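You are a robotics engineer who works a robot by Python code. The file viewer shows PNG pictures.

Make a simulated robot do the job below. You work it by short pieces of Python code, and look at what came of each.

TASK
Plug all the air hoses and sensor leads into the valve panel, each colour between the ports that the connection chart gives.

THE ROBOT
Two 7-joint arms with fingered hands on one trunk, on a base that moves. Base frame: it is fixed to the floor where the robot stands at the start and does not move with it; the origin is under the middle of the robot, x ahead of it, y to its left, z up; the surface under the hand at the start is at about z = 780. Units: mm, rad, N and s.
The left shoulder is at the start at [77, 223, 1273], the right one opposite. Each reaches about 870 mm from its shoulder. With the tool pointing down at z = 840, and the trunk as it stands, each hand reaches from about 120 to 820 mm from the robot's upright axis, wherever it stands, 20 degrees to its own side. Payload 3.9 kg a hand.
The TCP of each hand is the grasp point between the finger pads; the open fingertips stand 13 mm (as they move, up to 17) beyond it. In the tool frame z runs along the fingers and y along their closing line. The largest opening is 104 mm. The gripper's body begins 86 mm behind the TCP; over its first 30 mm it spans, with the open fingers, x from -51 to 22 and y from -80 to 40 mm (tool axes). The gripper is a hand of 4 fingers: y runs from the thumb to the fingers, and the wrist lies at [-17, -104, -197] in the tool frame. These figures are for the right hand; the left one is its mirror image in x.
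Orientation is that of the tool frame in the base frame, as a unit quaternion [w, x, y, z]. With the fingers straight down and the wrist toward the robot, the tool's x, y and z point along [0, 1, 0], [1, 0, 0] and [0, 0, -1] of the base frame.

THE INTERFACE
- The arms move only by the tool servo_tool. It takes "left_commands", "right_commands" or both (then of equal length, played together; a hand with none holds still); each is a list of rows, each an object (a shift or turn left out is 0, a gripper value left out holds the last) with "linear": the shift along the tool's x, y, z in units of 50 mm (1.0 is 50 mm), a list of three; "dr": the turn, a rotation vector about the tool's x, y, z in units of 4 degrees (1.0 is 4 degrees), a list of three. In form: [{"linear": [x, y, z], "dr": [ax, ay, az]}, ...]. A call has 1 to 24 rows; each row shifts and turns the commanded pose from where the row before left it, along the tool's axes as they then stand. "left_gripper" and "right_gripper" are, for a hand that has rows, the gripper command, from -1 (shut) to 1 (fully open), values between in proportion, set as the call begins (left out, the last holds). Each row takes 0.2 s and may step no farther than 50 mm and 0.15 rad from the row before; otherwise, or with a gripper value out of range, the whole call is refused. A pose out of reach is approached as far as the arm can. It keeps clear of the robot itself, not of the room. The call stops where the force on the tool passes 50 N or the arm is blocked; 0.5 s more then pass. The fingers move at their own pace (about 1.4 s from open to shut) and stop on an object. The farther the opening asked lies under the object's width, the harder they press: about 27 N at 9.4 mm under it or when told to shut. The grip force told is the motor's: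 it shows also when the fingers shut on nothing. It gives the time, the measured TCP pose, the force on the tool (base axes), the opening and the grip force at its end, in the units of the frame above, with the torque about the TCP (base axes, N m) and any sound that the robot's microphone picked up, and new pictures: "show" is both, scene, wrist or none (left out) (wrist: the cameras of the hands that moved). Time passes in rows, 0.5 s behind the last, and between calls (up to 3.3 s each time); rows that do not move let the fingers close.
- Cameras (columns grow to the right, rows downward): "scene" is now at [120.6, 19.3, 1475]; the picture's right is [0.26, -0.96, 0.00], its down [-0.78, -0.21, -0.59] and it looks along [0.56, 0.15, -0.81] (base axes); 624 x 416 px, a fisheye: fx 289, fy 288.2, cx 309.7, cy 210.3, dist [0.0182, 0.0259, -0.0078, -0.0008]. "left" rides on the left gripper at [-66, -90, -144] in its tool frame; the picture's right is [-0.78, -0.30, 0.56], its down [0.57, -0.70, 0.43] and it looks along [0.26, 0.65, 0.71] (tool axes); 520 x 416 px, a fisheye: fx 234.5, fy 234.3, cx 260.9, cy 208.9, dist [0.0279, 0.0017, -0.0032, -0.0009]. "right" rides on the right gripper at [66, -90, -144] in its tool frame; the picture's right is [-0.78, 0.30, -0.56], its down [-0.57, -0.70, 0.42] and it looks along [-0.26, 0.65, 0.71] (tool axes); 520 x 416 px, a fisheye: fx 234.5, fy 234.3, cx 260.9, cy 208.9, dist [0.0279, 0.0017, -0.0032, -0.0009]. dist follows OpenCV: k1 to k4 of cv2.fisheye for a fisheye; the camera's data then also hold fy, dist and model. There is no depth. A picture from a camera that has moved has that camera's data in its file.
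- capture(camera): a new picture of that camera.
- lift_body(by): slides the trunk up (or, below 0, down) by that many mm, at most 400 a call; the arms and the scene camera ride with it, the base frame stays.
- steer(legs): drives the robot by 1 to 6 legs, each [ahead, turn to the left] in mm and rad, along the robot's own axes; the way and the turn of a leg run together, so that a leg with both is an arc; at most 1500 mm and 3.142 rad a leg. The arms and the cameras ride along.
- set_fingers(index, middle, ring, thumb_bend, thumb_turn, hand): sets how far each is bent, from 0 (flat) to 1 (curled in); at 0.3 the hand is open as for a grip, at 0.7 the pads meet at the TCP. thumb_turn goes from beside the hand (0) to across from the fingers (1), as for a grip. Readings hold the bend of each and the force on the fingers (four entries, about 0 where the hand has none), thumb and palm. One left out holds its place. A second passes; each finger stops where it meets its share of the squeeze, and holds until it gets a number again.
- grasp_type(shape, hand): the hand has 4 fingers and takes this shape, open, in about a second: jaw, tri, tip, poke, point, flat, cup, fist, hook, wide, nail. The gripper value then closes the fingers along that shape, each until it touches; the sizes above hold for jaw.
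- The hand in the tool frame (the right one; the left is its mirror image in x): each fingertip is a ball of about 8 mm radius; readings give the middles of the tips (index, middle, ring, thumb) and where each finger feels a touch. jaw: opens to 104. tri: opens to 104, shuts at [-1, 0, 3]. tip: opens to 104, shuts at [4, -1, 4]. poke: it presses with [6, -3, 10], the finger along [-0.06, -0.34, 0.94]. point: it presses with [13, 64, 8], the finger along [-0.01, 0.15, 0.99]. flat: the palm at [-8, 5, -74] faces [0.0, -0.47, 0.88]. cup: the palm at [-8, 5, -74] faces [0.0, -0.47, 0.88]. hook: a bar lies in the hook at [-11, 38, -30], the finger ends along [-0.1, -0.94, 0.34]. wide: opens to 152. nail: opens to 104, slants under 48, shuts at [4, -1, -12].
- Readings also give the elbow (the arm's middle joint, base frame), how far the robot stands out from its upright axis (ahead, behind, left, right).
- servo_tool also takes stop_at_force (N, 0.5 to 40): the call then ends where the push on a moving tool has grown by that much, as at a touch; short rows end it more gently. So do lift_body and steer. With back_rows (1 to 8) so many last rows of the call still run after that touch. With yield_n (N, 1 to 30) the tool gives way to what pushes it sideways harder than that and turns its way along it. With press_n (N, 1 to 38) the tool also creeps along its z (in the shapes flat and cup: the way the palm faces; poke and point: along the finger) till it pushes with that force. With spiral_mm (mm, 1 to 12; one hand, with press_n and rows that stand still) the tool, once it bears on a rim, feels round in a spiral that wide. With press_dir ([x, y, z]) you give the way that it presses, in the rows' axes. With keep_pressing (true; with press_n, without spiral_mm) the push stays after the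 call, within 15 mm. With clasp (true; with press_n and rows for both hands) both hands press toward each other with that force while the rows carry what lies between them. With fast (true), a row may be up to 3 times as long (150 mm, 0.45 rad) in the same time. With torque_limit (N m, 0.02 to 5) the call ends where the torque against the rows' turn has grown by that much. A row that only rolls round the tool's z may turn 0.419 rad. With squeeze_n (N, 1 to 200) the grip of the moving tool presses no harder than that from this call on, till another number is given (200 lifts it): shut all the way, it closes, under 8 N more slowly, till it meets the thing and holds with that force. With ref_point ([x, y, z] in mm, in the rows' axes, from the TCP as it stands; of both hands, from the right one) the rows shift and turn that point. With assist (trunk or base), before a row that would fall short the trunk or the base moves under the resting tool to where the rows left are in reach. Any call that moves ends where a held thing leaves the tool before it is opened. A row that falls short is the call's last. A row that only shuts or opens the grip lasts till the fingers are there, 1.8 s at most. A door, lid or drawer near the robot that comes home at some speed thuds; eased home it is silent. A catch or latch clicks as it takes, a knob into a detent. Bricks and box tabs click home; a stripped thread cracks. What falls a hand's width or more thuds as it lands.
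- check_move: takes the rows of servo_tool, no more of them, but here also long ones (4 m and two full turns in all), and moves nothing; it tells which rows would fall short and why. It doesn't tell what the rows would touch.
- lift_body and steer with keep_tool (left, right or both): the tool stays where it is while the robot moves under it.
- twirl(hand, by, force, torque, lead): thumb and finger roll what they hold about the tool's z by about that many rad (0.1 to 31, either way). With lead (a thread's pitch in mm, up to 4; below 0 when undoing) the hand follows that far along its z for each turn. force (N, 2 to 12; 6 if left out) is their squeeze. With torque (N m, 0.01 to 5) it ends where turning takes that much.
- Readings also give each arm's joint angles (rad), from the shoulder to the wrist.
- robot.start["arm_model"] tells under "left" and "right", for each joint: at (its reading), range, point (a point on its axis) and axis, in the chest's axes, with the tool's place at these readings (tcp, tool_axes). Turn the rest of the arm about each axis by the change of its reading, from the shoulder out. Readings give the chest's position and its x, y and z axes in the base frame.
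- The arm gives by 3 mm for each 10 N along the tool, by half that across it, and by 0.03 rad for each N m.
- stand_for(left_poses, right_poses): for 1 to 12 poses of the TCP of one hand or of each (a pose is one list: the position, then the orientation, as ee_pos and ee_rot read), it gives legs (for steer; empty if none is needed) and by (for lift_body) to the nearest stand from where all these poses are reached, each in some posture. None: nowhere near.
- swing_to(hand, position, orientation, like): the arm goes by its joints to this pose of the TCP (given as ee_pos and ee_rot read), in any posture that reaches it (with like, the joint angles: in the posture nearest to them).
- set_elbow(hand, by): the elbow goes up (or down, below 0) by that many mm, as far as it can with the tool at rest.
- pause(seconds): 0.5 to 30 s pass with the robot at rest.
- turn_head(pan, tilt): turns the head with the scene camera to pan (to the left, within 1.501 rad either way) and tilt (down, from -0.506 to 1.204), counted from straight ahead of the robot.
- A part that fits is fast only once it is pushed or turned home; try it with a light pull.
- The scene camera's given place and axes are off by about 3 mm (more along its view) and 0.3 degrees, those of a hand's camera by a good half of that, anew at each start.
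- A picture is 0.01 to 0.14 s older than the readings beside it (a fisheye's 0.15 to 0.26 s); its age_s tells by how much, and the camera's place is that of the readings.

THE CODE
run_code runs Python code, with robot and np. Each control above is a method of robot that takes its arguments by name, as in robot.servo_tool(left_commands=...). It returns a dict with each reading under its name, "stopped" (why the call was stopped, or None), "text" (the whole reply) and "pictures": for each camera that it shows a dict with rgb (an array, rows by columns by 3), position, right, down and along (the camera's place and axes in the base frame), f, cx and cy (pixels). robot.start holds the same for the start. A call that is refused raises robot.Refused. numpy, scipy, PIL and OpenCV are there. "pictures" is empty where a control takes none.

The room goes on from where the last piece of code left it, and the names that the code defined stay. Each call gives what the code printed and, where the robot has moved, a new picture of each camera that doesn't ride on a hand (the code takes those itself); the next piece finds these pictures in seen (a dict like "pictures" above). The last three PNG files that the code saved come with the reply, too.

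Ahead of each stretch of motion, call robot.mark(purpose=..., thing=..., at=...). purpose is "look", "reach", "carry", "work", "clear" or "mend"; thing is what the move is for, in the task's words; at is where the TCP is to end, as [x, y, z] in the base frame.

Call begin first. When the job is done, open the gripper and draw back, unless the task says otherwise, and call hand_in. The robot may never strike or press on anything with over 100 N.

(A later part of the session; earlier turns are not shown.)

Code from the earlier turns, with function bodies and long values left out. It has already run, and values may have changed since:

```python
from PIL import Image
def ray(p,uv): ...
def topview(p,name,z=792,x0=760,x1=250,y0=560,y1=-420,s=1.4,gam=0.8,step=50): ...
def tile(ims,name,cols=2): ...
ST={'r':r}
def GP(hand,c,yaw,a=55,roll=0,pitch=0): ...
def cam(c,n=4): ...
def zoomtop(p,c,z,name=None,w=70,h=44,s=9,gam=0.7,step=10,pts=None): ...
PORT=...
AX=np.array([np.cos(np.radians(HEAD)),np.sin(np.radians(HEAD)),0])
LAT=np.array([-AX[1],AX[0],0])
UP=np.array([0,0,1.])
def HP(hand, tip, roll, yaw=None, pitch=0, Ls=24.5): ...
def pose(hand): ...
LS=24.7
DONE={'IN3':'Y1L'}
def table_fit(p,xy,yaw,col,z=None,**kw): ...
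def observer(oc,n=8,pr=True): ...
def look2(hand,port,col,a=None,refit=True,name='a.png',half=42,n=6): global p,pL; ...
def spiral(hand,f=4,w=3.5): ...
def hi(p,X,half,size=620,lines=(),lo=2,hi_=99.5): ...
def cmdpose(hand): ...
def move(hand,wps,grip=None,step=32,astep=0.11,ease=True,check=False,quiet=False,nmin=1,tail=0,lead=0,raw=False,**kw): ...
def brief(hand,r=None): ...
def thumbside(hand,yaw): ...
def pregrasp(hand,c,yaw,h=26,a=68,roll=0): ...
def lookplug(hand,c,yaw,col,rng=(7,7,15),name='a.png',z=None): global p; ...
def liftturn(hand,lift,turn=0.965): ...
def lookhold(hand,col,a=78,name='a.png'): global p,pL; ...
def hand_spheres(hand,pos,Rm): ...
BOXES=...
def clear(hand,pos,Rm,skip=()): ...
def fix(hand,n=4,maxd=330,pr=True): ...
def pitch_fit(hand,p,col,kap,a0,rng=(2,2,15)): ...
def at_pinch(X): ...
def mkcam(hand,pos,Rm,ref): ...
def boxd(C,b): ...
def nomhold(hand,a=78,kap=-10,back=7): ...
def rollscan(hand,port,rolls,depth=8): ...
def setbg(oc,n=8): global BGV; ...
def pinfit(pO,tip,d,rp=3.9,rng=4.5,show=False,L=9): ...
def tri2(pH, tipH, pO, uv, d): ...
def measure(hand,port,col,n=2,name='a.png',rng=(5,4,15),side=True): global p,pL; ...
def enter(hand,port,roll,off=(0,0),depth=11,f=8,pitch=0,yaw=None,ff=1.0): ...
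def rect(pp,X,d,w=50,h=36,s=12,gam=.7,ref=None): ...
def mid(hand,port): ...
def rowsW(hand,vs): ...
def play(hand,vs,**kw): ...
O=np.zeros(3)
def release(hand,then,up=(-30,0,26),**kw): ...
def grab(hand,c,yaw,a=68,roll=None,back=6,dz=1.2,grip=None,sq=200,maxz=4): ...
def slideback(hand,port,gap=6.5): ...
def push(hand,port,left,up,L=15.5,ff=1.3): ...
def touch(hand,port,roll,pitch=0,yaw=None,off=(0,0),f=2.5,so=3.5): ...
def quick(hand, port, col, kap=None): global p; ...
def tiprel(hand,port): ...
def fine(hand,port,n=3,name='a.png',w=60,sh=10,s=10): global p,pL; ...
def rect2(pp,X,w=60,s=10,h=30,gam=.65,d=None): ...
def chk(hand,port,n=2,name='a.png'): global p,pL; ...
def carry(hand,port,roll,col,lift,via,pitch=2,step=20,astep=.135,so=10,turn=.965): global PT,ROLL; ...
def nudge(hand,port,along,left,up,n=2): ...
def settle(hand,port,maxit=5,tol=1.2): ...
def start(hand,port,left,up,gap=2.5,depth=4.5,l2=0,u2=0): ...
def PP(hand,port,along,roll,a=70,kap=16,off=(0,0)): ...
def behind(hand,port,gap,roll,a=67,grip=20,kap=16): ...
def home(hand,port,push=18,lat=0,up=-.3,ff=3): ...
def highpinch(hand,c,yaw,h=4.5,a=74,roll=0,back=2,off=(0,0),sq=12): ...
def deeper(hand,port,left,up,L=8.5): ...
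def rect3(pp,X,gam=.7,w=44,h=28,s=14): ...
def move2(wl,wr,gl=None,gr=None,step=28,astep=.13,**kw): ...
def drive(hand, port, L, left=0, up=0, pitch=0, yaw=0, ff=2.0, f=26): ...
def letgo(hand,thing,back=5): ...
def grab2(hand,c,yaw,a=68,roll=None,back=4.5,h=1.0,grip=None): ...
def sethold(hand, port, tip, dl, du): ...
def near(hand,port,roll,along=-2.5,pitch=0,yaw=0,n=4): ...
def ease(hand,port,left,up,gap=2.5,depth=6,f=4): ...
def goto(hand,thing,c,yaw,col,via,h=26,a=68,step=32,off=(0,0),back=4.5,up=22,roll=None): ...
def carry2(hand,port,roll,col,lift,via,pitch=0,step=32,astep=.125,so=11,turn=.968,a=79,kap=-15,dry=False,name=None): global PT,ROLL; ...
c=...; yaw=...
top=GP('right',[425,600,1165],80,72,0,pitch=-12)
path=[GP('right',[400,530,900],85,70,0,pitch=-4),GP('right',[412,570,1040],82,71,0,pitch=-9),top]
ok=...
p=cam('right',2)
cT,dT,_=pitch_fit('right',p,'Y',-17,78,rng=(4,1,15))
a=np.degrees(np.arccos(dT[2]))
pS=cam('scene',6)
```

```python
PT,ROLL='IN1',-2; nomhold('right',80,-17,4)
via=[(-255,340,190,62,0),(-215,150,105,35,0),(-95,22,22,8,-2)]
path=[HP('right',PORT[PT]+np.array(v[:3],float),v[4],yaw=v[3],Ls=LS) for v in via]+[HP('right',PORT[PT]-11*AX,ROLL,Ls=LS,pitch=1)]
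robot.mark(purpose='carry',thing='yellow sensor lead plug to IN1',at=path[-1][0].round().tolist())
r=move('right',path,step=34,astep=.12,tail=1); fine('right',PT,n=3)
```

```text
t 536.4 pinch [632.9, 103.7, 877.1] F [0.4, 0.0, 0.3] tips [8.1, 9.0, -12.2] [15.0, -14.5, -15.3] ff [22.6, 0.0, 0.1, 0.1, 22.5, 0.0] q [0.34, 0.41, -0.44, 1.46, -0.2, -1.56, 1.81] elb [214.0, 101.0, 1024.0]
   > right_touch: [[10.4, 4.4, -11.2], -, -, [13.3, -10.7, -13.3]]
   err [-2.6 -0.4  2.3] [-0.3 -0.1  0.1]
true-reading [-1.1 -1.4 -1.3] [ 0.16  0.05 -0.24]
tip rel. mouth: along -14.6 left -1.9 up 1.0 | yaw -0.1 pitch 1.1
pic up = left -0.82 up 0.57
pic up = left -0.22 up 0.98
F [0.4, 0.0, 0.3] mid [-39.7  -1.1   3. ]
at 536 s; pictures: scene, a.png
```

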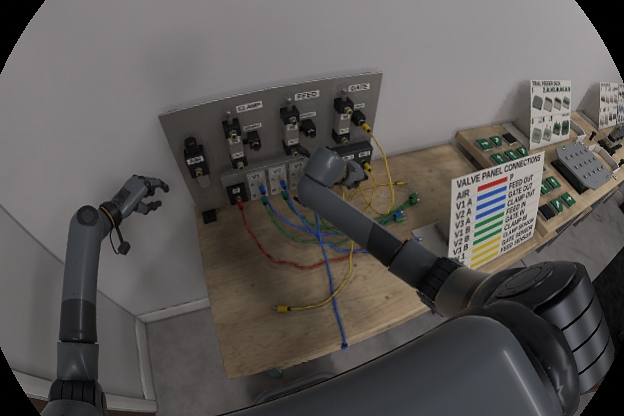

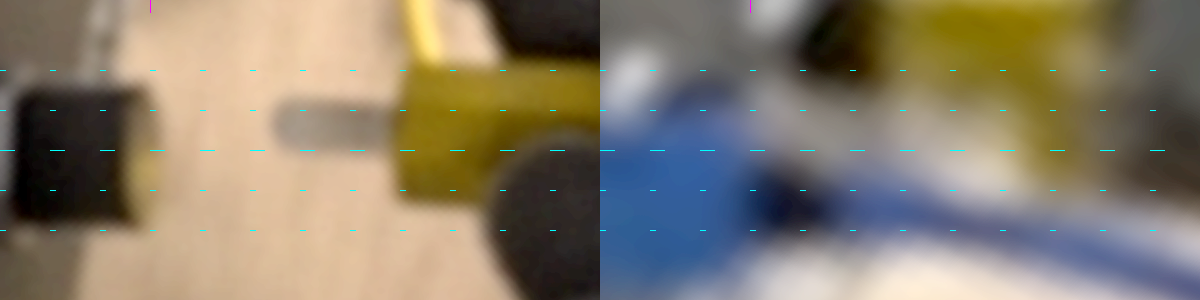

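```python
nudge('right',PT,10.5,1.7,-3,n=3)
tile([rect2(BGV,PORT[PT],60,10,gam=.55),rect2(observer('left',10),PORT[PT],60,10,gam=.7)],'b.png')
```

```text
t 537.0 pinch [642.8, 106.4, 872.9] F [0.3, -0.1, -0.5] tips [8.1, 9.0, -12.2] [15.0, -14.5, -15.3] ff [22.6, 0.0, 0.1, 0.0, 22.5, 0.0] q [0.37, 0.4, -0.45, 1.4, -0.2, -1.54, 1.82] elb [224.0, 108.0, 1031.0]
   > right_touch: [[9.6, 5.3, -11.8], -, -, [13.1, -10.5, -13.3]]
true-reading [-1.9 -3.   0.1] [-0.09  0.16 -0.26]
tip rel. mouth: along -5.6 left -0.5 up -1.9 | yaw -0.1 pitch 1.0
pic up = left -0.81 up 0.59
pic up = left -0.22 up 0.98
F [0.3, -0.1, -0.5] mid [-29.8   1.8  -1.2]
observer shift [ 0.07 -0.01]
at 537 s; pictures: scene, a.png, b.png
```

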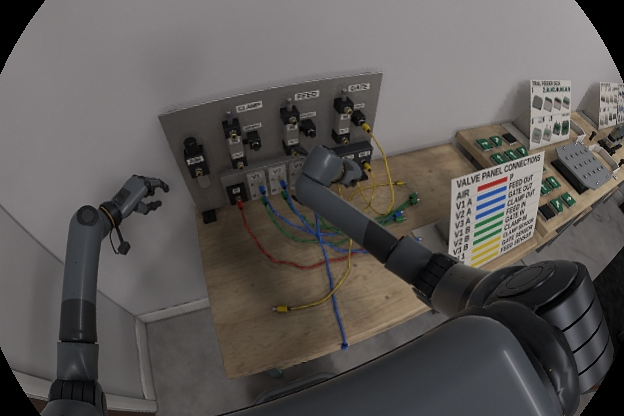

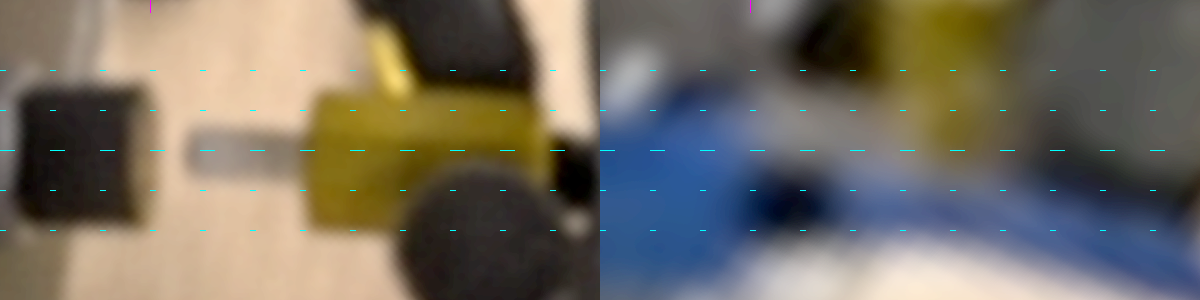

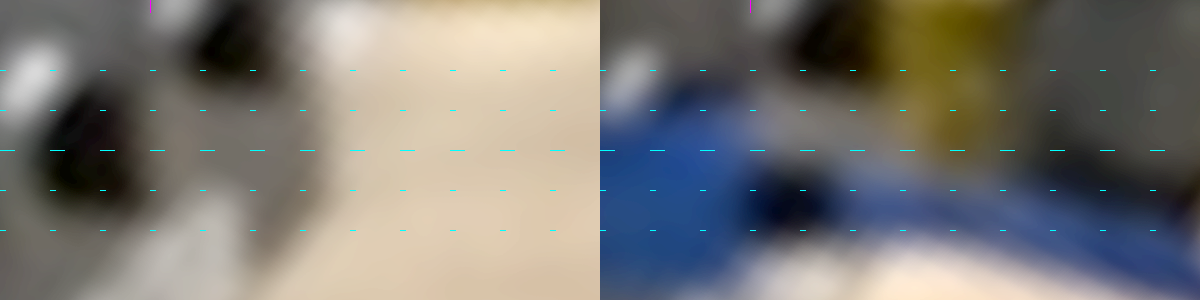

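```python
r=ease('right',PT,.3,.4,gap=4,depth=7,f=5)
```

```text
t 538.2 pinch [644.2, 105.8, 873.5] F [-1.7, -0.8, 0.0] tips [8.1, 9.0, -12.2] [15.0, -14.5, -15.3] ff [24.3, 0.1, 0.0, 0.0, 23.6, 0.1] q [0.38, 0.39, -0.44, 1.39, -0.2, -1.53, 1.82] elb [229.0, 106.0, 1028.0]
   > right_touch: [[10.0, 4.8, -10.8], -, -, [12.5, -10.3, -12.8]]
   > stopped in row 4 (right hand): the force on the tool changed by as much as was asked; the commanded pose now l
true-reading [ 0.6 -1.3 -2.3] [ 0.03  0.09 -0.28]
tip rel. mouth: along -1.7 left 0.5 up -3.4 | yaw -0.6 pitch 1.3
pic up = left -0.81 up 0.59
pic up = left -0.22 up 0.98
F [-1.7, -0.8, 0.0] mid [-28.4   1.2  -0.5]
at 538 s; pictures: scene, a.png
```

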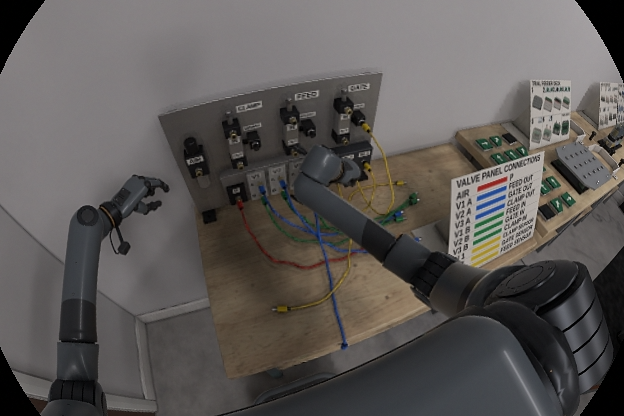

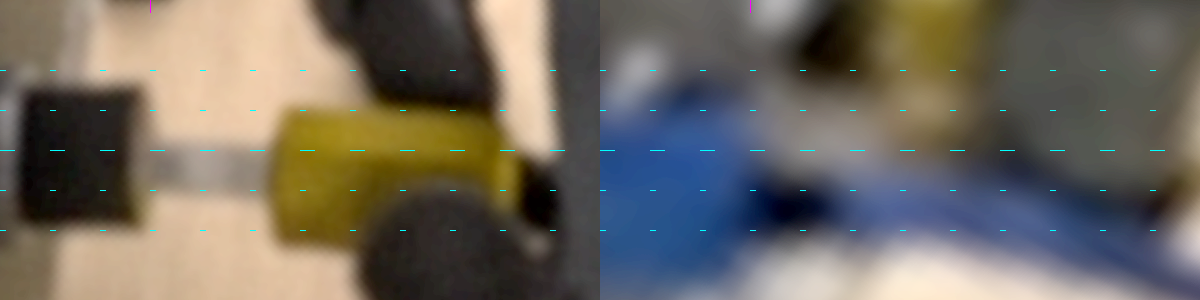

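```python
r=play('right',[-1.5*AX,1.6*UP-.1*LAT,2*AX,2*AX,2*AX,2*AX],stop_at_force=5.5); fine('right',PT,n=2)
```

```text
t 539.6 pinch [648.4, 106.3, 875.4] F [-4.4, 0.9, 0.8] tips [8.1, 9.0, -12.2] [15.0, -14.5, -15.3] ff [24.1, 0.0, 0.0, 0.0, 23.9, 0.0] q [0.39, 0.39, -0.44, 1.38, -0.19, -1.53, 1.82] elb [232.0, 111.0, 1032.0]
   > right_touch: [[10.5, 4.5, -10.0], -, -, [13.4, -10.7, -12.9]]
true-reading [-0.9 -0.9 -1.2] [ 0.05  0.24 -0.28]
tip rel. mouth: along 1.1 left 1.4 up -0.6 | yaw -0.6 pitch 1.0
pic up = left -0.81 up 0.59
pic up = left -0.22 up 0.98
F [-4.4, 0.9, 0.8] mid [-24.2   1.9   1.4]
at 540 s; pictures: scene, a.png
```

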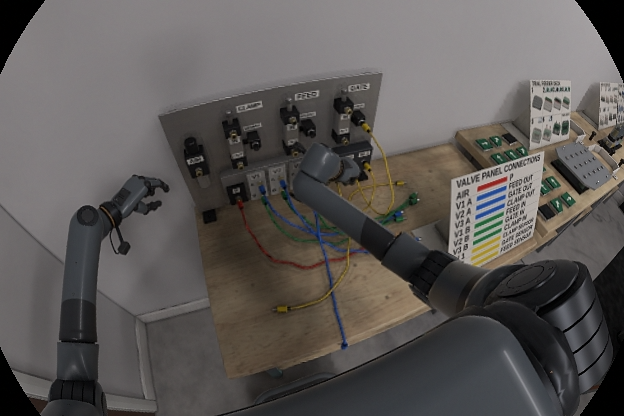

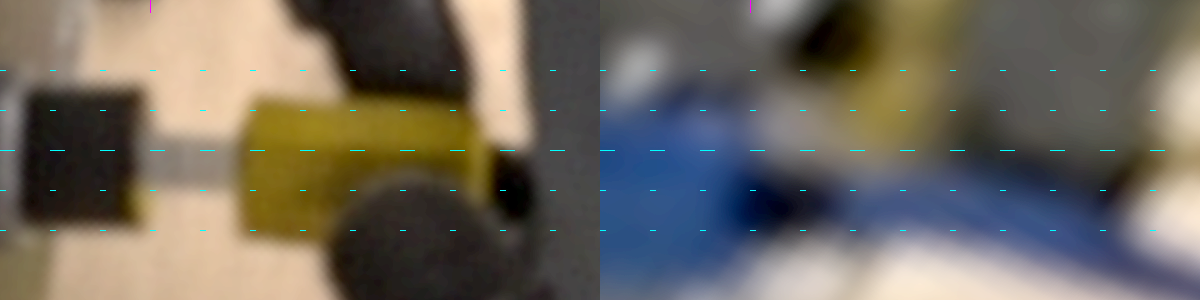

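```python
r=drive('right',PT,15.5,left=-2.2,up=-.5,ff=1.5)
```

```text
t 541.2 pinch [659.6, 103.2, 875.9] F [-19.4, 1.8, 0.5] tips [8.2, 8.2, -11.8] [12.7, -16.1, -14.7] ff [26.6, 0.1, 0.0, 0.0, 27.5, 0.0] q [0.44, 0.38, -0.44, 1.31, -0.18, -1.51, 1.82] elb [241.0, 112.0, 1037.0]
   > right_touch: [[10.6, 4.3, -11.0], -, -, [10.7, -10.9, -14.0]]
   > heard: snap
true-reading [-0.5 -1.4 -1.4] [ 0.24  0.26 -0.1 ]
mid [-14.2  -0.1   1.2]
at 541 s; pictures: scene, a.png
```

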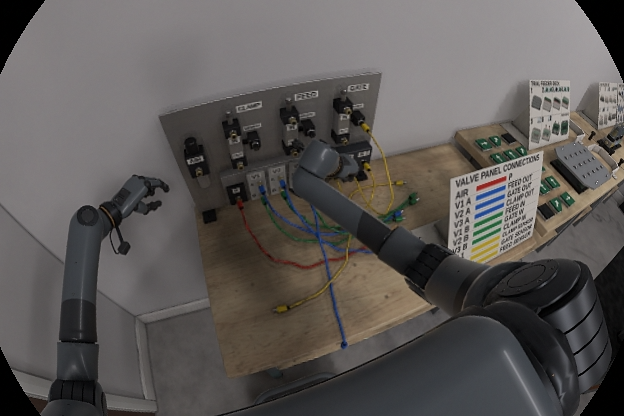

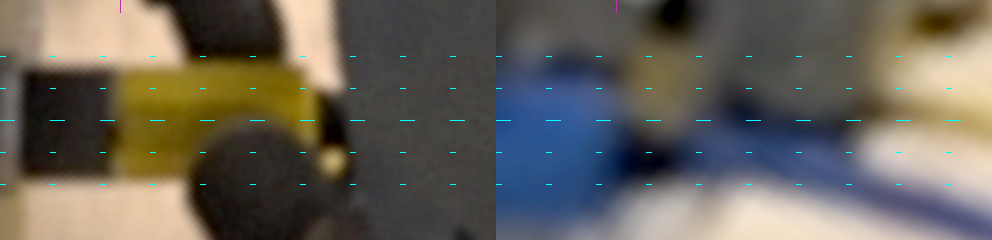

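```python
DONE['IN1']='Y3L'
pS=cam('scene',4); X0=ray(pS,(281,309)); X0=pS['position']+X0*(789-pS['position'][2])/X0[2]; print(X0)
c,yaw=table_fit(pS,X0[:2],90,'Y',rng=(8,8,24),step=(2,2,6))
ST['rel']=letgo('right','yellow lead plug in IN1',back=7)
c,yaw=goto('right','other plug of that yellow lead',c,yaw,'Y',[(530,200,935,25,72,-2),(400,335,862,yaw-10,68,-1)],step=34)
```

```text
[371.85129913 371.28702336 789.        ]
plug [372.7 368.  789. ] yaw 79.7 score 15.9 [ -3.3  -0.9 -10.3]
t 542.4 pinch [660.7, 103.3, 873.9] F [-2.26, -0.36, 0.12] tips [8.5, 20.2, -12.1] [5.5, -23.9, -12.7] ff [0.0, 0.0, 0.0, 0.1, 0.0, 0.0] q [0.43, 0.38, -0.44, 1.32, -0.18, -1.51, 1.81] elb [241.0, 114.0, 1036.0]
t 546.1 pinch [370.9, 365.0, 815.9] F [-0.4, 0.5, -0.1] tips [9.5, 20.1, -10.8] [0.2, -21.8, -13.0] ff [0.0, 0.0, 0.0, 0.0, 0.0, 0.1] q [-0.22, 0.62, -1.02, 2.08, -0.48, -1.07, 1.76] elb [37.0, 53.0, 1028.0]
   err [-1.1  1.5  0.9] [ 0.   0.2 -0.1]
true-reading [ 1.9 -1.5 -0.6] [ 0.02 -0.06  0.01]
plug [371.7 369.1 789. ] yaw 80.4 score 25.5 [1.  1.2 0.7]
at 546 s; pictures: scene, a.png
```

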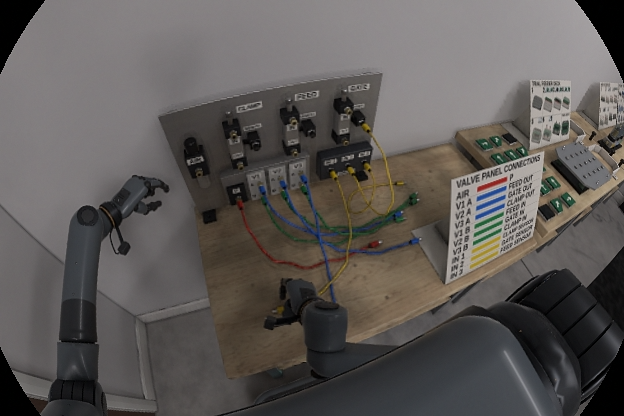

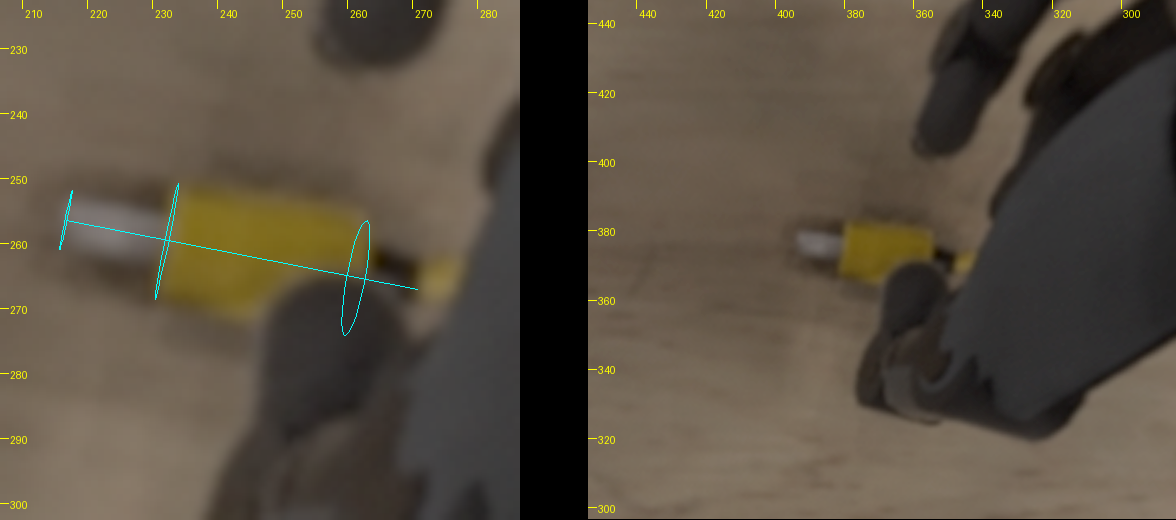

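```python
import inspect
ps=robot.capture(camera='scene')['pictures']['scene']
Image.fromarray(ps['rgb']).resize((1248,832),Image.LANCZOS).save('s.png')
c,yaw=lookplug('right',c,yaw,'Y')
print(c,yaw)
print(pose('right'),pose('left'))
print(ST['r']['text'])
```

```text
true-reading [ 1.9 -1.5 -0.6] [ 0.02 -0.06  0.01]
plug [371.7 369.2 789. ] yaw 80.3 score 25.6 [-0.   0.1 -0.2]
[371.66256584 369.15456899 789.        ] 80.26121693720465
(array([373.83070299, 362.98316725, 801.92812587]), array([[ 0.36290196,  0.92826586,  0.08139208],
       [ 0.85520155, -0.36647376,  0.36650687],
       [ 0.37004387, -0.06339943, -0.92684845]])) (array([704.6, 584.3, 951.8]), array([[ 0.72569742,  0.48905226,  0.48393298],
       [ 0.68033208, -0.61489372, -0.3988157 ],
       [ 0.10252563,  0.61865466, -0.77894474]]))
time: 546.1
left_ee_pos: [704.6, 584.3, 951.8]
left_ee_rot: [0.288, 0.883, 0.331, 0.166]
left_force: [-0.7, 0.4, -0.3]
left_ft_torque: [0.0, 0.0, -0.05]
left_grip_width: 26.7
left_grip_force: 0.1
left_shape: tip
left_bend: [0.61, 0.93, 0.95, 0.6, 1.0]
left_finger forces: [0.0, 0.1, 0.0, 0.0, 0.1, 0.1]
left_fingertips: [[-9.6, 20.7, 4.3], [11.0, -2.7, -46.2], [29.6, -6.9, -54.1], [0.2, -22.9, 3.1]]
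left_joint angles: [0.339, 0.461, -0.138, 1.538, 1.403, -0.747, -1.009]
left_elbow: [218.7, 758.9, 1038.6]
right_ee_pos: [371.9, 364.5, 802.5]
right_ee_rot: [-0.132, 0.815, 0.547, 0.138]
right_force: [-0.4, 0.5, -0.1]
right_ft_torque: [-0.02, -0.03, 0.01]
right_grip_width: 26.3
right_grip_force: 0.0
right_shape: nail
right_bend: [0.71, 0.93, 0.95, 0.5, 1.0]
right_finger forces: [0.0, 0.0, 0.0, 0.0, 0.0, 0.1]
right_fingertips: [[9.5, 20.1, -10.8], [-10.8, -4.4, -46.4], [-29.7, -6.9, -55.1], [0.2, -21.8, -13.0]]
right_joint angles: [-0.222, 0.623, -1.016, 2.08, -0.482, -1.07, 1.758]
right_elbow: [37.1, 52.8, 1028.1]
right joints allow a turn about the tool's z of: [1.396, -6.283]
trunk travel left (down, up): [-725.0, 215.0]
robot x, y, heading: [19.9, 418.3, 0.001]
stands out: [721.0, 243.0, 410.0, 445.0]
chest position: [16.8, 420.9, 1273.2]
chest axes: [[1.0, 0.0001, 0.0], [-0.0001, 1.0, -0.0001], [0.0, 0.0001, 1.0]]
head pan, tilt: [-0.379, 0.902]
at 546 s; pictures: s.png, a.png
```

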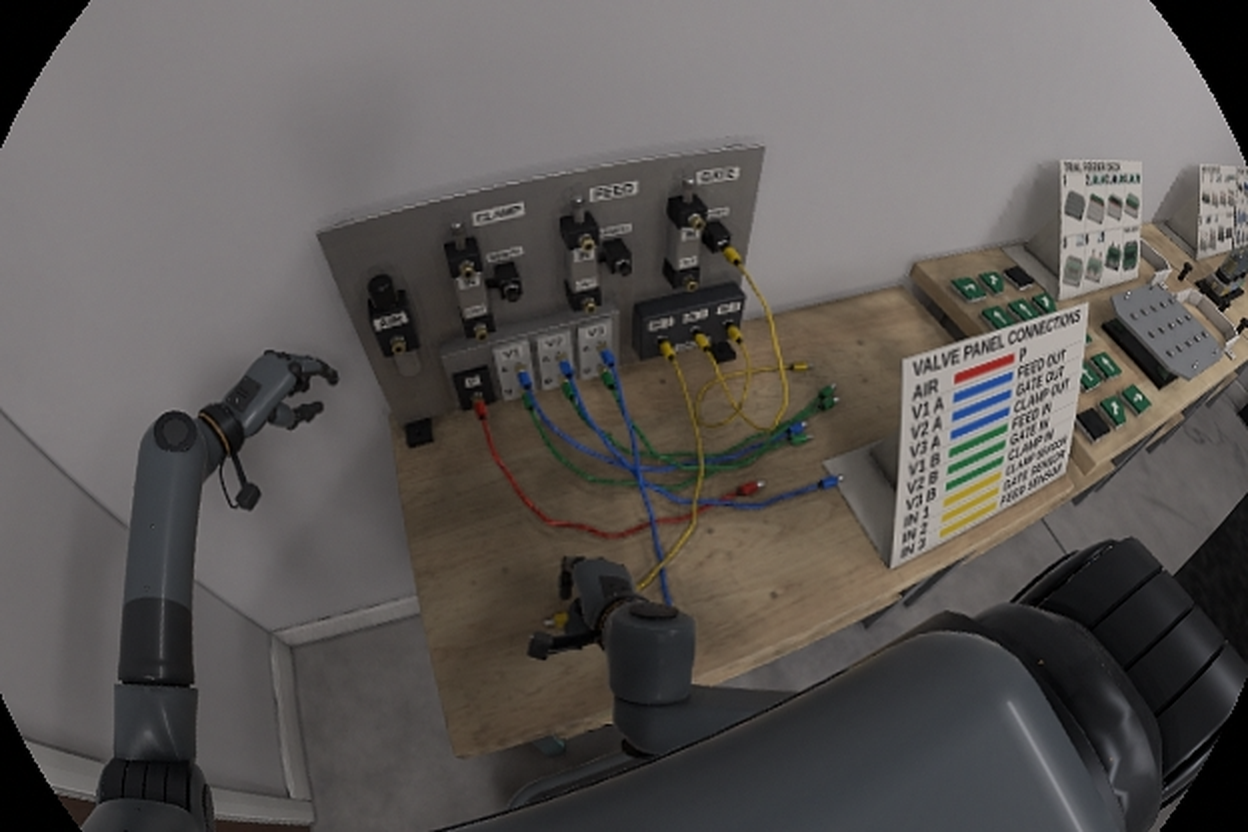

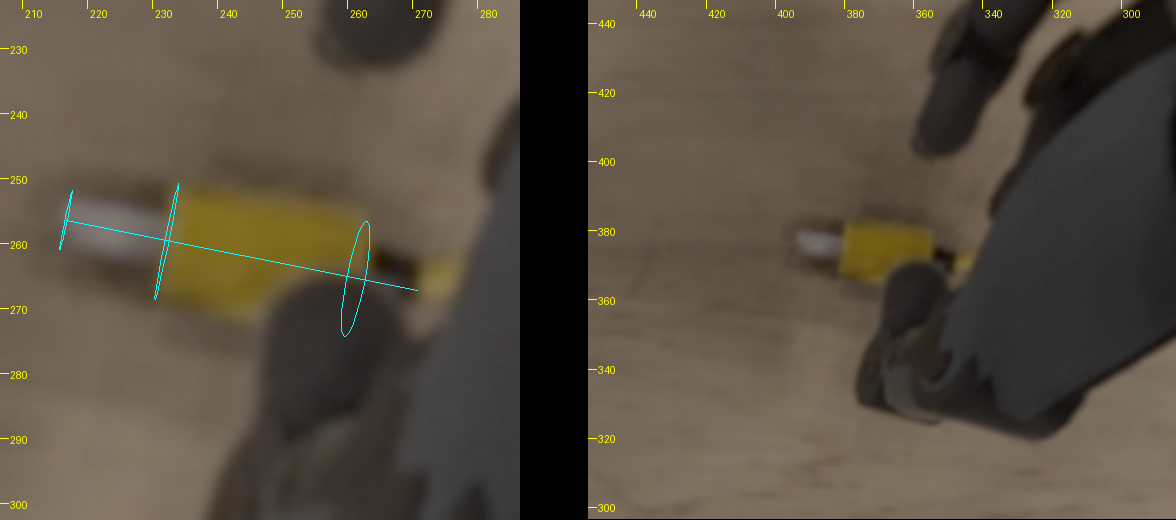

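```python
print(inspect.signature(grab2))
nomhold('right',79,-15,4)
rollscan('right','cS',[0,10,20,30,40,50],depth=13)
via=[(-255,50,-165,62,4),(-150,25,-70,28,14),(-55,4,-8,4,24)]
carry2('right','cS',26,'Y',(0,0,24),via,dry=True)
print(BOXES)
print(PORT)
```

```text
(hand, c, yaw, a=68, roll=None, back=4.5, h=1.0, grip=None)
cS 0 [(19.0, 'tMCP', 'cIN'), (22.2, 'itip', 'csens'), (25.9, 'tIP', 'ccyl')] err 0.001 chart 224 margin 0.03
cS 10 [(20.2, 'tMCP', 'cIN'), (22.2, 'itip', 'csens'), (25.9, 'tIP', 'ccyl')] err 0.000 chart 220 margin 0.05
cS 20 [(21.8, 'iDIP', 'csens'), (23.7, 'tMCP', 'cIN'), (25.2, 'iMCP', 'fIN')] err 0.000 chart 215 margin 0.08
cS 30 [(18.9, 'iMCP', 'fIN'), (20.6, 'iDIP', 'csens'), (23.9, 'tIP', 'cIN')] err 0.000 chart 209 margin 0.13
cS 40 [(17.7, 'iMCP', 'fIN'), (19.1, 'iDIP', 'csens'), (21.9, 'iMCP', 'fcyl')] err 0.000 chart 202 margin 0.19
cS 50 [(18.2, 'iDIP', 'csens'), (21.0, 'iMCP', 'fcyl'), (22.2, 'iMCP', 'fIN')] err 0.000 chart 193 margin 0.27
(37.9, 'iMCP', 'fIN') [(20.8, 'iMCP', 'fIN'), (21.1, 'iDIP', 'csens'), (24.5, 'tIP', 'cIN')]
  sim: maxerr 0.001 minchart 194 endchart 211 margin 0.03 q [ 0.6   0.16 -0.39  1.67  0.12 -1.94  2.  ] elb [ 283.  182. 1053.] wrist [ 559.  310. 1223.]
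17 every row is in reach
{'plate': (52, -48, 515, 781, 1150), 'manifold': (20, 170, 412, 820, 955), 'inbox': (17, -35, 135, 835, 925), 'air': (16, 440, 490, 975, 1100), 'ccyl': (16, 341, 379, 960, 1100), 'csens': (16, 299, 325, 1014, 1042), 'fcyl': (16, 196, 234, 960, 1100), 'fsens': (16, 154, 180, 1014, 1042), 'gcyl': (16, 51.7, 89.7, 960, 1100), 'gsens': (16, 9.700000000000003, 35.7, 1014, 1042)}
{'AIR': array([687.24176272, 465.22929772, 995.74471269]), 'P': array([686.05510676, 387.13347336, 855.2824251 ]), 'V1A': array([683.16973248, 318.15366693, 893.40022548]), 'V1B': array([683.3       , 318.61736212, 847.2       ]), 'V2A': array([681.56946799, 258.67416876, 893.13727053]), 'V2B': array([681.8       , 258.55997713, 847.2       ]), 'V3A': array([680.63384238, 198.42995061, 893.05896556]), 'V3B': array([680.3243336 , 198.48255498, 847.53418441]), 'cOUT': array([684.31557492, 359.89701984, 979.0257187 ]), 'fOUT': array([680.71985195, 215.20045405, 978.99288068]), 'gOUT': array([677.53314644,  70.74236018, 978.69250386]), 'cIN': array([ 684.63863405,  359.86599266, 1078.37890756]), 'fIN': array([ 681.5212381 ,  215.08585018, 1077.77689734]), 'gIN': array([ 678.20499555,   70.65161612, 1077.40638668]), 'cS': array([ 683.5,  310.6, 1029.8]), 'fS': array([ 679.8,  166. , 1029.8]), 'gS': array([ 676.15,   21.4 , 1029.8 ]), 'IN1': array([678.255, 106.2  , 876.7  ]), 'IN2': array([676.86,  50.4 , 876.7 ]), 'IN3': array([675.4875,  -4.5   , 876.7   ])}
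at 546 s; pictures: scene
```

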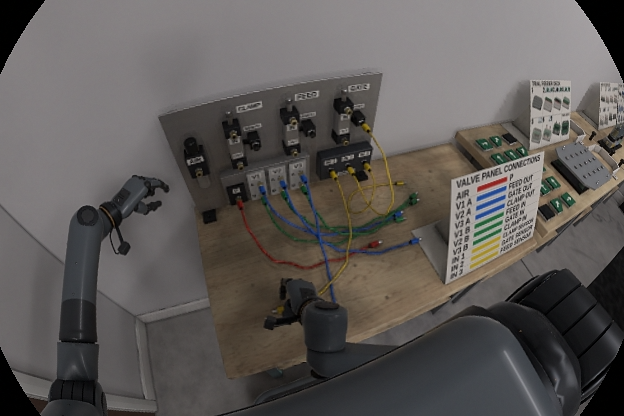

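```python
robot.mark(purpose='reach',thing='yellow sensor lead, free plug',at=[372,365,779])
ok=grab2('right',c,yaw,h=2.2)
via=[(-255,50,-165,62,4),(-150,25,-70,28,16),(-55,4,-8,4,28)]
if ok: print(carry2('right','cS',30,'Y',(0,0,24),via,name='CLAMP SENSOR'))
```

```text
down: tips z [791.6, 792.6] F [-0.15, 0.06, 0.11]
closed: w 7.7 [10.7, 0.0, 0.0, 0.0, 9.8, 0.0] [[5.3, 4.3, -8.4], None, None, [3.0, -10.5, -7.9]] F [-0.08, 0.11, 0.11]
t 552.0 pinch [370.7, 366.4, 816.2] F [0.05, 0.29, -0.11] tips [8.3, 9.3, -12.0] [11.5, -16.5, -12.2] ff [9.7, 0.0, 0.0, 0.0, 9.7, 0.0] q [-0.22, 0.63, -1.02, 2.09, -0.49, -1.07, 1.75] elb [41.0, 51.0, 1028.0]
   > right_touch: [[11.0, 3.3, -7.3], -, -, [11.0, -10.8, -8.6]]
t 555.7 pinch [638.5, 308.4, 1026.3] F [-0.2, -0.8, -0.6] tips [8.3, 9.3, -12.0] [10.4, -15.8, -12.4] ff [9.4, 0.0, 0.0, 0.0, 9.2, 0.0] q [0.58, 0.22, -0.39, 1.73, 0.23, -1.92, 2.06] elb [282.0, 166.0, 1051.0]
   > right_touch: [[9.7, 3.1, -7.2], -, -, [9.9, -10.2, -8.7]]
   err [-2.1 -1.2 -0.7] [ 0.  -0.1 -0.2]
true-reading [-0.7 -0.2 -0.1] [ 0.01 -0.05  0.1 ]
tip rel. mouth: along -13.9 left -1.6 up -0.6 | yaw -0.1 pitch 0.2
pic up = left -1.00 up 0.04
pic up = left 0.09 up 1.00
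F [-0.2, -0.8, -0.6] mid [-41.1  -1.8  -1.7]
True
at 556 s; pictures: scene, a.png
```

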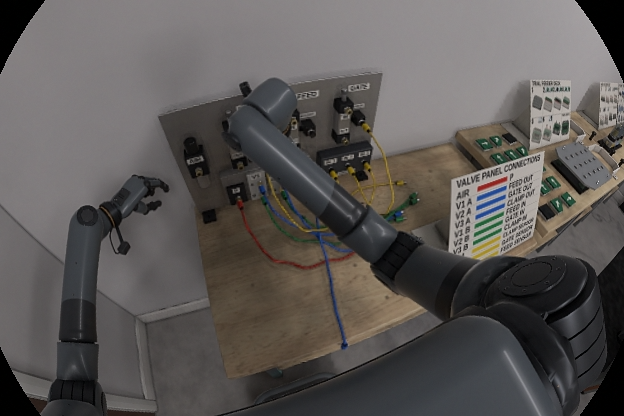

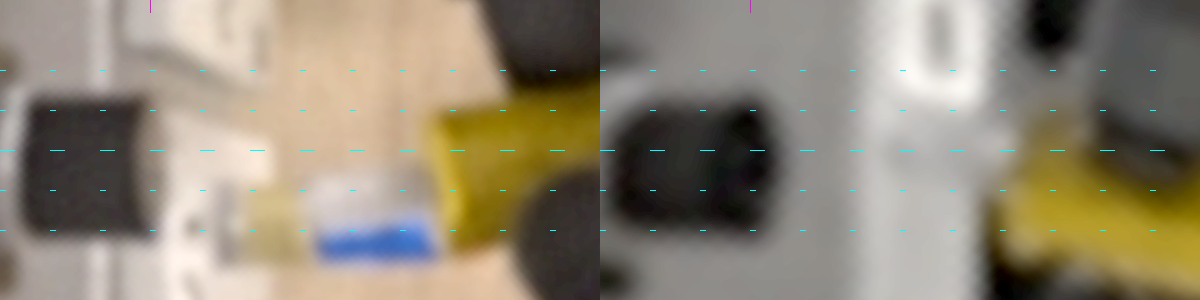

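```python
p=fix('right',6,pr=False); pL=observer('left',8)
X=PORT['cS']
tile([rect2(p,X,80,7,h=40),rect2(pL,X,80,7,h=40,gam=.55)],'a.png')
```

```text
true-reading [-0.7 -0.1  0.1] [ 0.05 -0.05  0.06]
observer shift [0.21 0.28]
at 556 s; pictures: a.png
```

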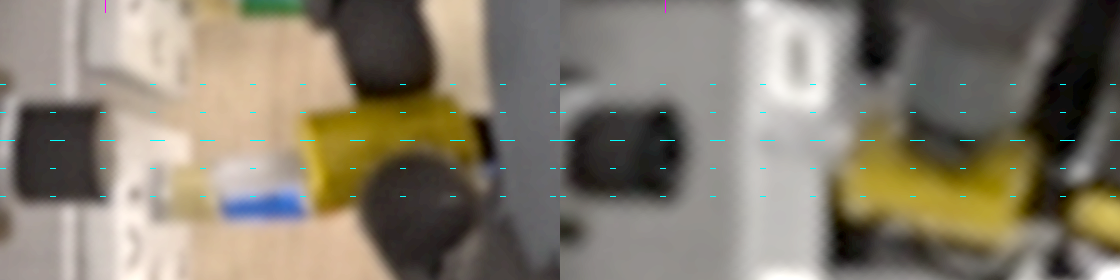

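```python
sethold('right','cS',(-16.7,3.7,2.1),7.5,11)
for roll in (20,30,40):
    for pit in (0,3):
        print(roll,pit,clear('right',*HP('right',PORT['cS']+13*AX,roll,Ls=LS,pitch=pit),skip=['cS']))
rollscan('right','cS',[20,30,40],depth=13)
```

```text
hold c [10.3 -4.5 -9.9] a 84.1 kappa -2.8
20 0 [(12.2, 'tMCP', 'cIN'), (16.1, 'tIP', 'ccyl'), (18.8, 'ttip', 'csens')]
20 3 [(14.0, 'tMCP', 'cIN'), (17.0, 'tIP', 'ccyl'), (19.1, 'ttip', 'csens')]
30 0 [(16.4, 'tIP', 'ccyl'), (16.6, 'iMCP', 'fIN'), (18.5, 'tIP', 'cIN')]
30 3 [(17.6, 'tIP', 'ccyl'), (18.1, 'iMCP', 'fIN'), (19.2, 'ttip', 'csens')]
40 0 [(14.1, 'iMCP', 'fIN'), (17.5, 'tIP', 'ccyl'), (18.7, 'tIP', 'cIN')]
40 3 [(15.7, 'iMCP', 'fIN'), (18.7, 'tIP', 'ccyl'), (19.3, 'ttip', 'csens')]
cS 20 [(12.2, 'tMCP', 'cIN'), (16.1, 'tIP', 'ccyl'), (18.8, 'ttip', 'csens')] err 0.000 chart 164 margin 0.03
cS 30 [(16.4, 'tIP', 'ccyl'), (16.6, 'iMCP', 'fIN'), (18.5, 'tIP', 'cIN')] err 0.002 chart 174 margin 0.03
cS 40 [(14.1, 'iMCP', 'fIN'), (17.5, 'tIP', 'ccyl'), (18.7, 'tIP', 'cIN')] err 0.003 chart 199 margin 0.03
at 556 s; pictures: none, as the robot has not moved
```

```python
near('right','cS',30,along=-3.5,pitch=3)
```

```text
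[(17.6, 'tIP', 'ccyl'), (18.1, 'iMCP', 'fIN'), (19.2, 'ttip', 'csens')]
true-reading [-0.4 -2.1 -1.6] [0.18 0.35 0.12]
tip rel. mouth: along -2.2 left -1.2 up -1.6 | yaw 0.2 pitch 2.6
pic up = left -1.00 up 0.03
pic up = left 0.09 up 1.00
F [0.1, 0.1, -0.6] mid [-27.8  -1.2   0. ]
at 557 s; pictures: scene, a.png
```

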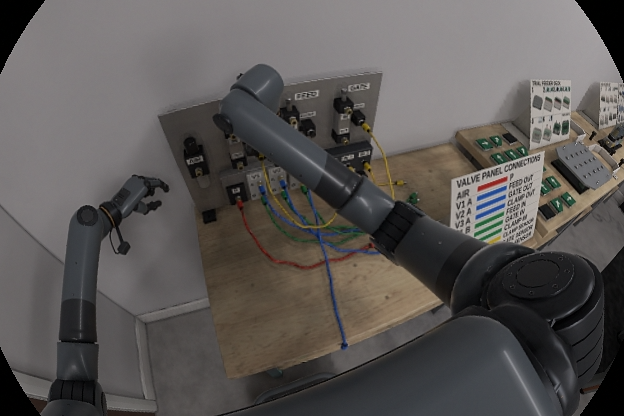

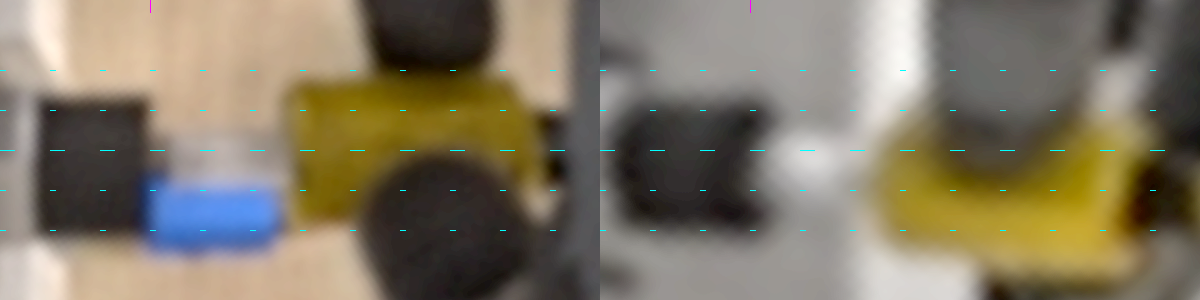

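```python
r=ease('right','cS',0.8,-0.6,gap=2,depth=6)
```

```text
t 559.1 pinch [657.2, 308.5, 1027.4] F [-0.9, -0.8, 0.2] tips [8.3, 9.3, -12.0] [10.4, -15.8, -12.4] ff [10.3, 0.1, 0.1, 0.0, 10.1, 0.1] q [0.76, 0.29, -0.46, 1.55, 0.44, -1.99, 2.26] elb [319.0, 159.0, 1089.0]
   > right_touch: [[9.8, 3.1, -6.5], -, -, [10.0, -9.9, -9.2]]
   > stopped in row 5 (right hand): the force on the tool changed by as much as was asked; the commanded pose now l
true-reading [-0.4 -0.4  1. ] [ 0.01  0.09 -0.01]
tip rel. mouth: along 3.4 left 0.2 up -0.1 | yaw 0.1 pitch 2.9
pic up = left -1.00 up 0.04
pic up = left 0.09 up 1.00
F [-0.9, -0.8, 0.2] mid [-22.   -1.7  -1.2]
at 559 s; pictures: scene, a.png
```

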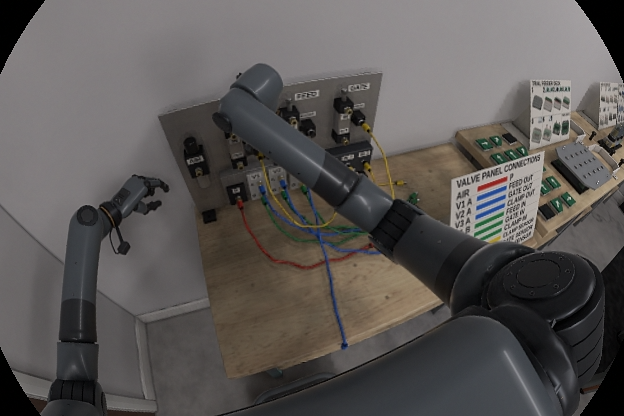

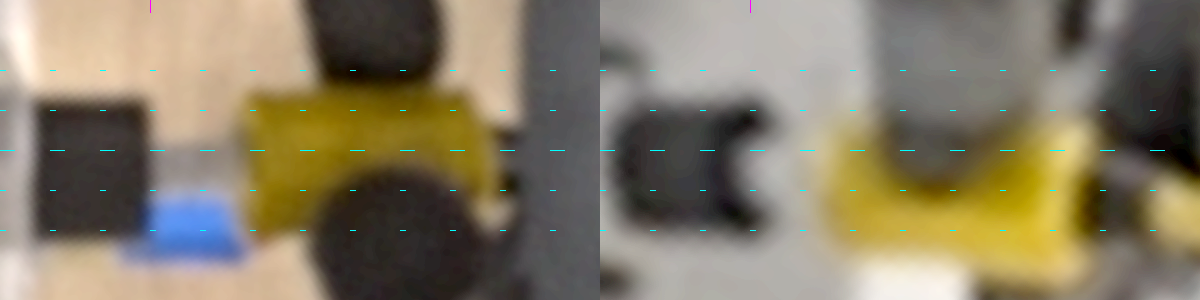

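```python
r=drive('right','cS',14,left=0.2,up=0.3,pitch=-2,f=20)
```

```text
t 560.5 pinch [668.0, 310.4, 1029.2] F [-8.7, -1.4, -0.6] tips [8.3, 9.3, -12.0] [10.2, -17.3, -13.0] ff [12.5, 0.0, 0.0, 0.0, 10.8, 0.0] q [0.81, 0.28, -0.45, 1.46, 0.47, -1.99, 2.24] elb [332.0, 165.0, 1102.0]
   > right_touch: [[10.9, 3.2, -6.6], -, -, [8.5, -11.8, -8.9]]
true-reading [ 0.8 -0.8  0.1] [0.09 0.06 0.  ]
mid [-11.4   0.9   1.1]
at 561 s; pictures: scene, a.png
```

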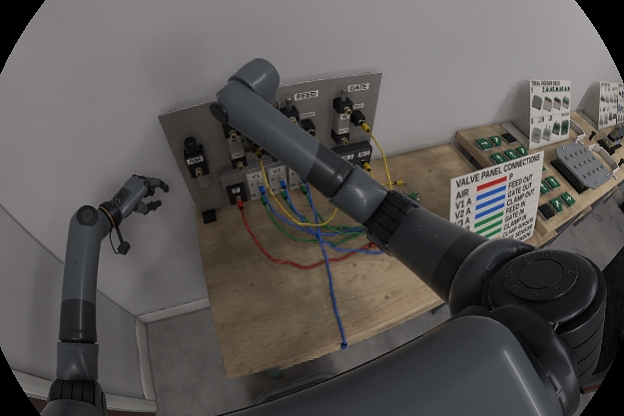

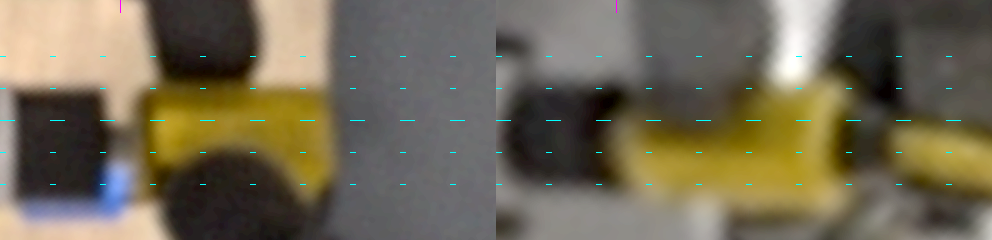

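```python
print(clear('right',*PP('right','cS',-(4+23.6+8.5),30,a=67),skip=['cS']),clear('right',*PP('right','cS',-20,30,a=67),skip=['cS']))
behind('right','cS',4,30,a=67)
```

```text
[(24.6, 'tIP', 'cIN'), (27.0, 'tIP', 'ccyl'), (29.3, 'tIP', 'csens')] [(11.3, 'tIP', 'ccyl'), (14.9, 'tIP', 'csens'), (18.1, 'tMCP', 'cIN')]
t 562.4 pinch [647.0, 310.9, 1029.8] F [0.9, -0.4, 0.2] tips [9.2, 16.9, -11.6] [0.5, -19.2, -12.0] ff [0.1, 0.0, 0.0, 0.1, 0.0, 0.0] q [0.81, 0.41, -0.65, 1.63, 0.58, -2.01, 2.86] elb [329.0, 133.0, 1108.0]
true-reading [-0.3 -0.4 -1.4] [0.34 0.13 0.37]
mid [-36.6  -1.2  -0.8]
at 562 s; pictures: scene, a.png
```

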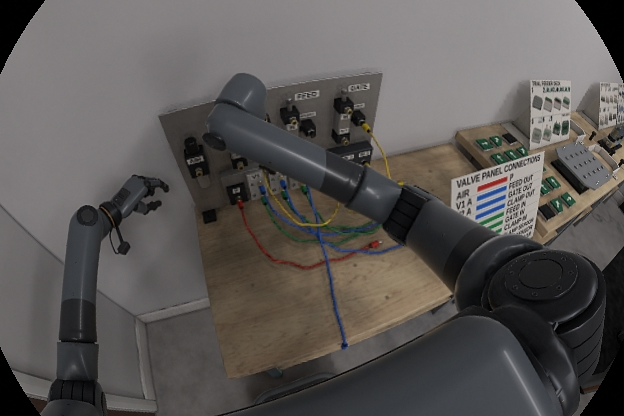

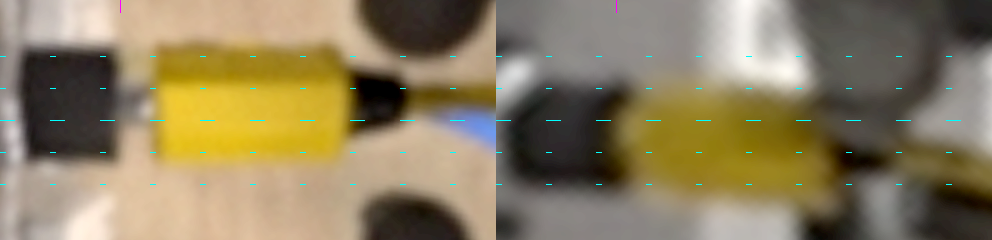

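```python
chk('right','cS',n=5)
```

```text
true-reading [-0.3 -0.4 -1.4] [0.34 0.13 0.37]
mid [-36.6  -1.2  -0.8]
at 562 s; pictures: a.png
```

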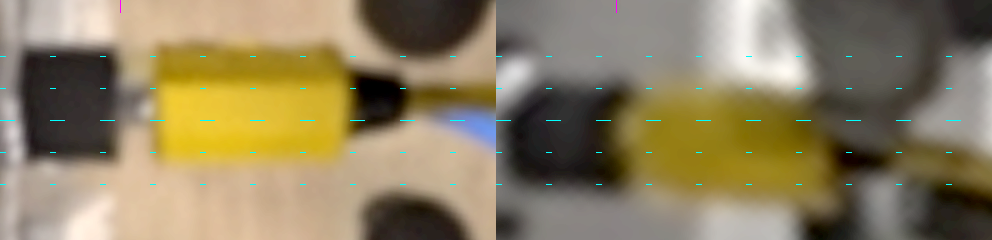

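```python
r=home('right','cS',push=17,lat=-3.4,up=-1.3)
```

```text
t 564.4 pinch [655.8, 309.4, 1030.4] F [-19.9, -2.1, -1.6] tips [7.8, 7.8, -11.4] [-1.2, -8.9, -15.1] ff [33.6, 0.1, 0.0, 0.1, 23.5, 0.0] q [0.84, 0.4, -0.65, 1.57, 0.59, -2.0, 2.84] elb [332.0, 139.0, 1115.0]
   > right_touch: [[8.6, 2.0, -6.9], -, -, [0.6, -5.0, -11.4]]
true-reading [-1.8 -0.3  0.8] [-0.02  0.17 -0.11]
mid [-30.   -2.8   0.4]
at 564 s; pictures: scene, a.png
```

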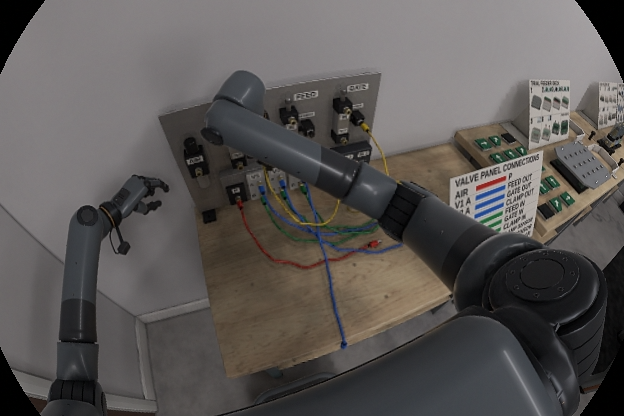

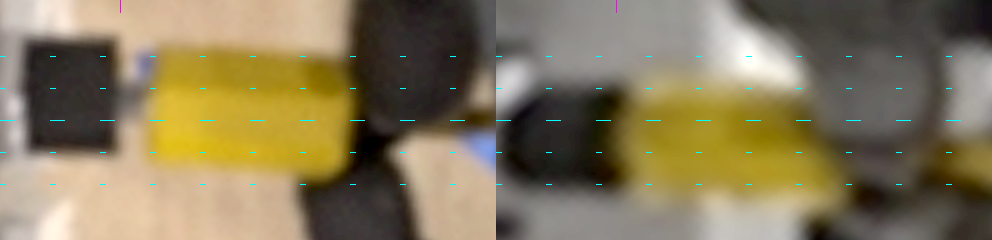

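```python
r=play('right',[-1.5*LAT+.4*UP,-1.5*LAT+.5*UP+.5*AX,1.5*AX,O]); chk('right','cS')
```

```text
t 565.3 pinch [655.7, 310.3, 1028.4] F [-25.7, -0.1, -0.7] tips [7.8, 7.8, -11.4] [-1.2, -8.9, -15.1] ff [36.1, 0.1, 0.0, 0.0, 24.7, 0.0] q [0.84, 0.4, -0.65, 1.56, 0.59, -1.99, 2.84] elb [332.0, 137.0, 1115.0]
   > right_touch: [[9.0, 3.7, -6.8], -, -, [1.2, -5.1, -11.6]]
true-reading [-1.2 -2.3  2.2] [ 0.01  0.16 -0.16]
mid [-30.   -1.9  -1.6]
at 565 s; pictures: scene, a.png
```

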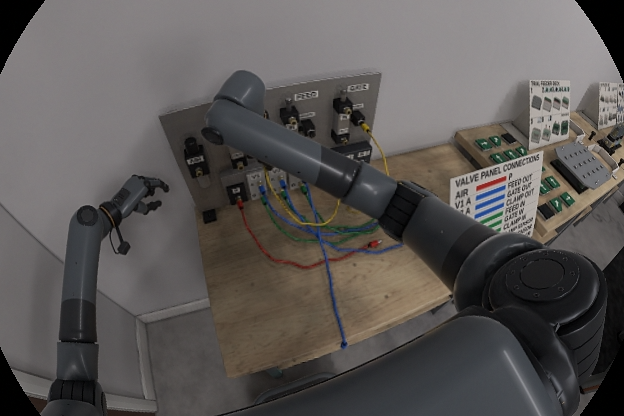

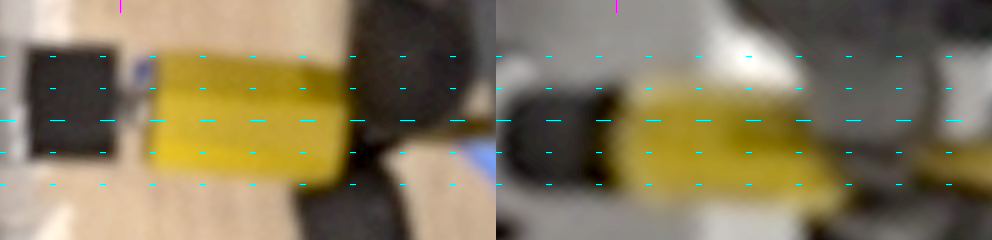

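```python
r=play('right',[-3*AX-1*LAT+1*UP,-3*AX-1.3*LAT+1.5*UP,O]); chk('right','cS')
```

```text
t 566.0 pinch [655.3, 308.7, 1030.1] F [-11.4, 1.4, -3.8] tips [7.8, 7.8, -11.4] [-1.9, -9.1, -13.9] ff [32.1, 0.0, 0.1, 0.0, 25.3, 0.1] q [0.83, 0.4, -0.65, 1.59, 0.59, -2.0, 2.84] elb [330.0, 136.0, 1115.0]
   > right_touch: [[9.7, 3.1, -7.3], -, -, [1.5, -5.4, -11.1]]
true-reading [-1.3 -1.4 -0.8] [0.15 0.31 0.23]
mid [-30.4  -3.1  -0.5]
at 566 s; pictures: scene, a.png
```

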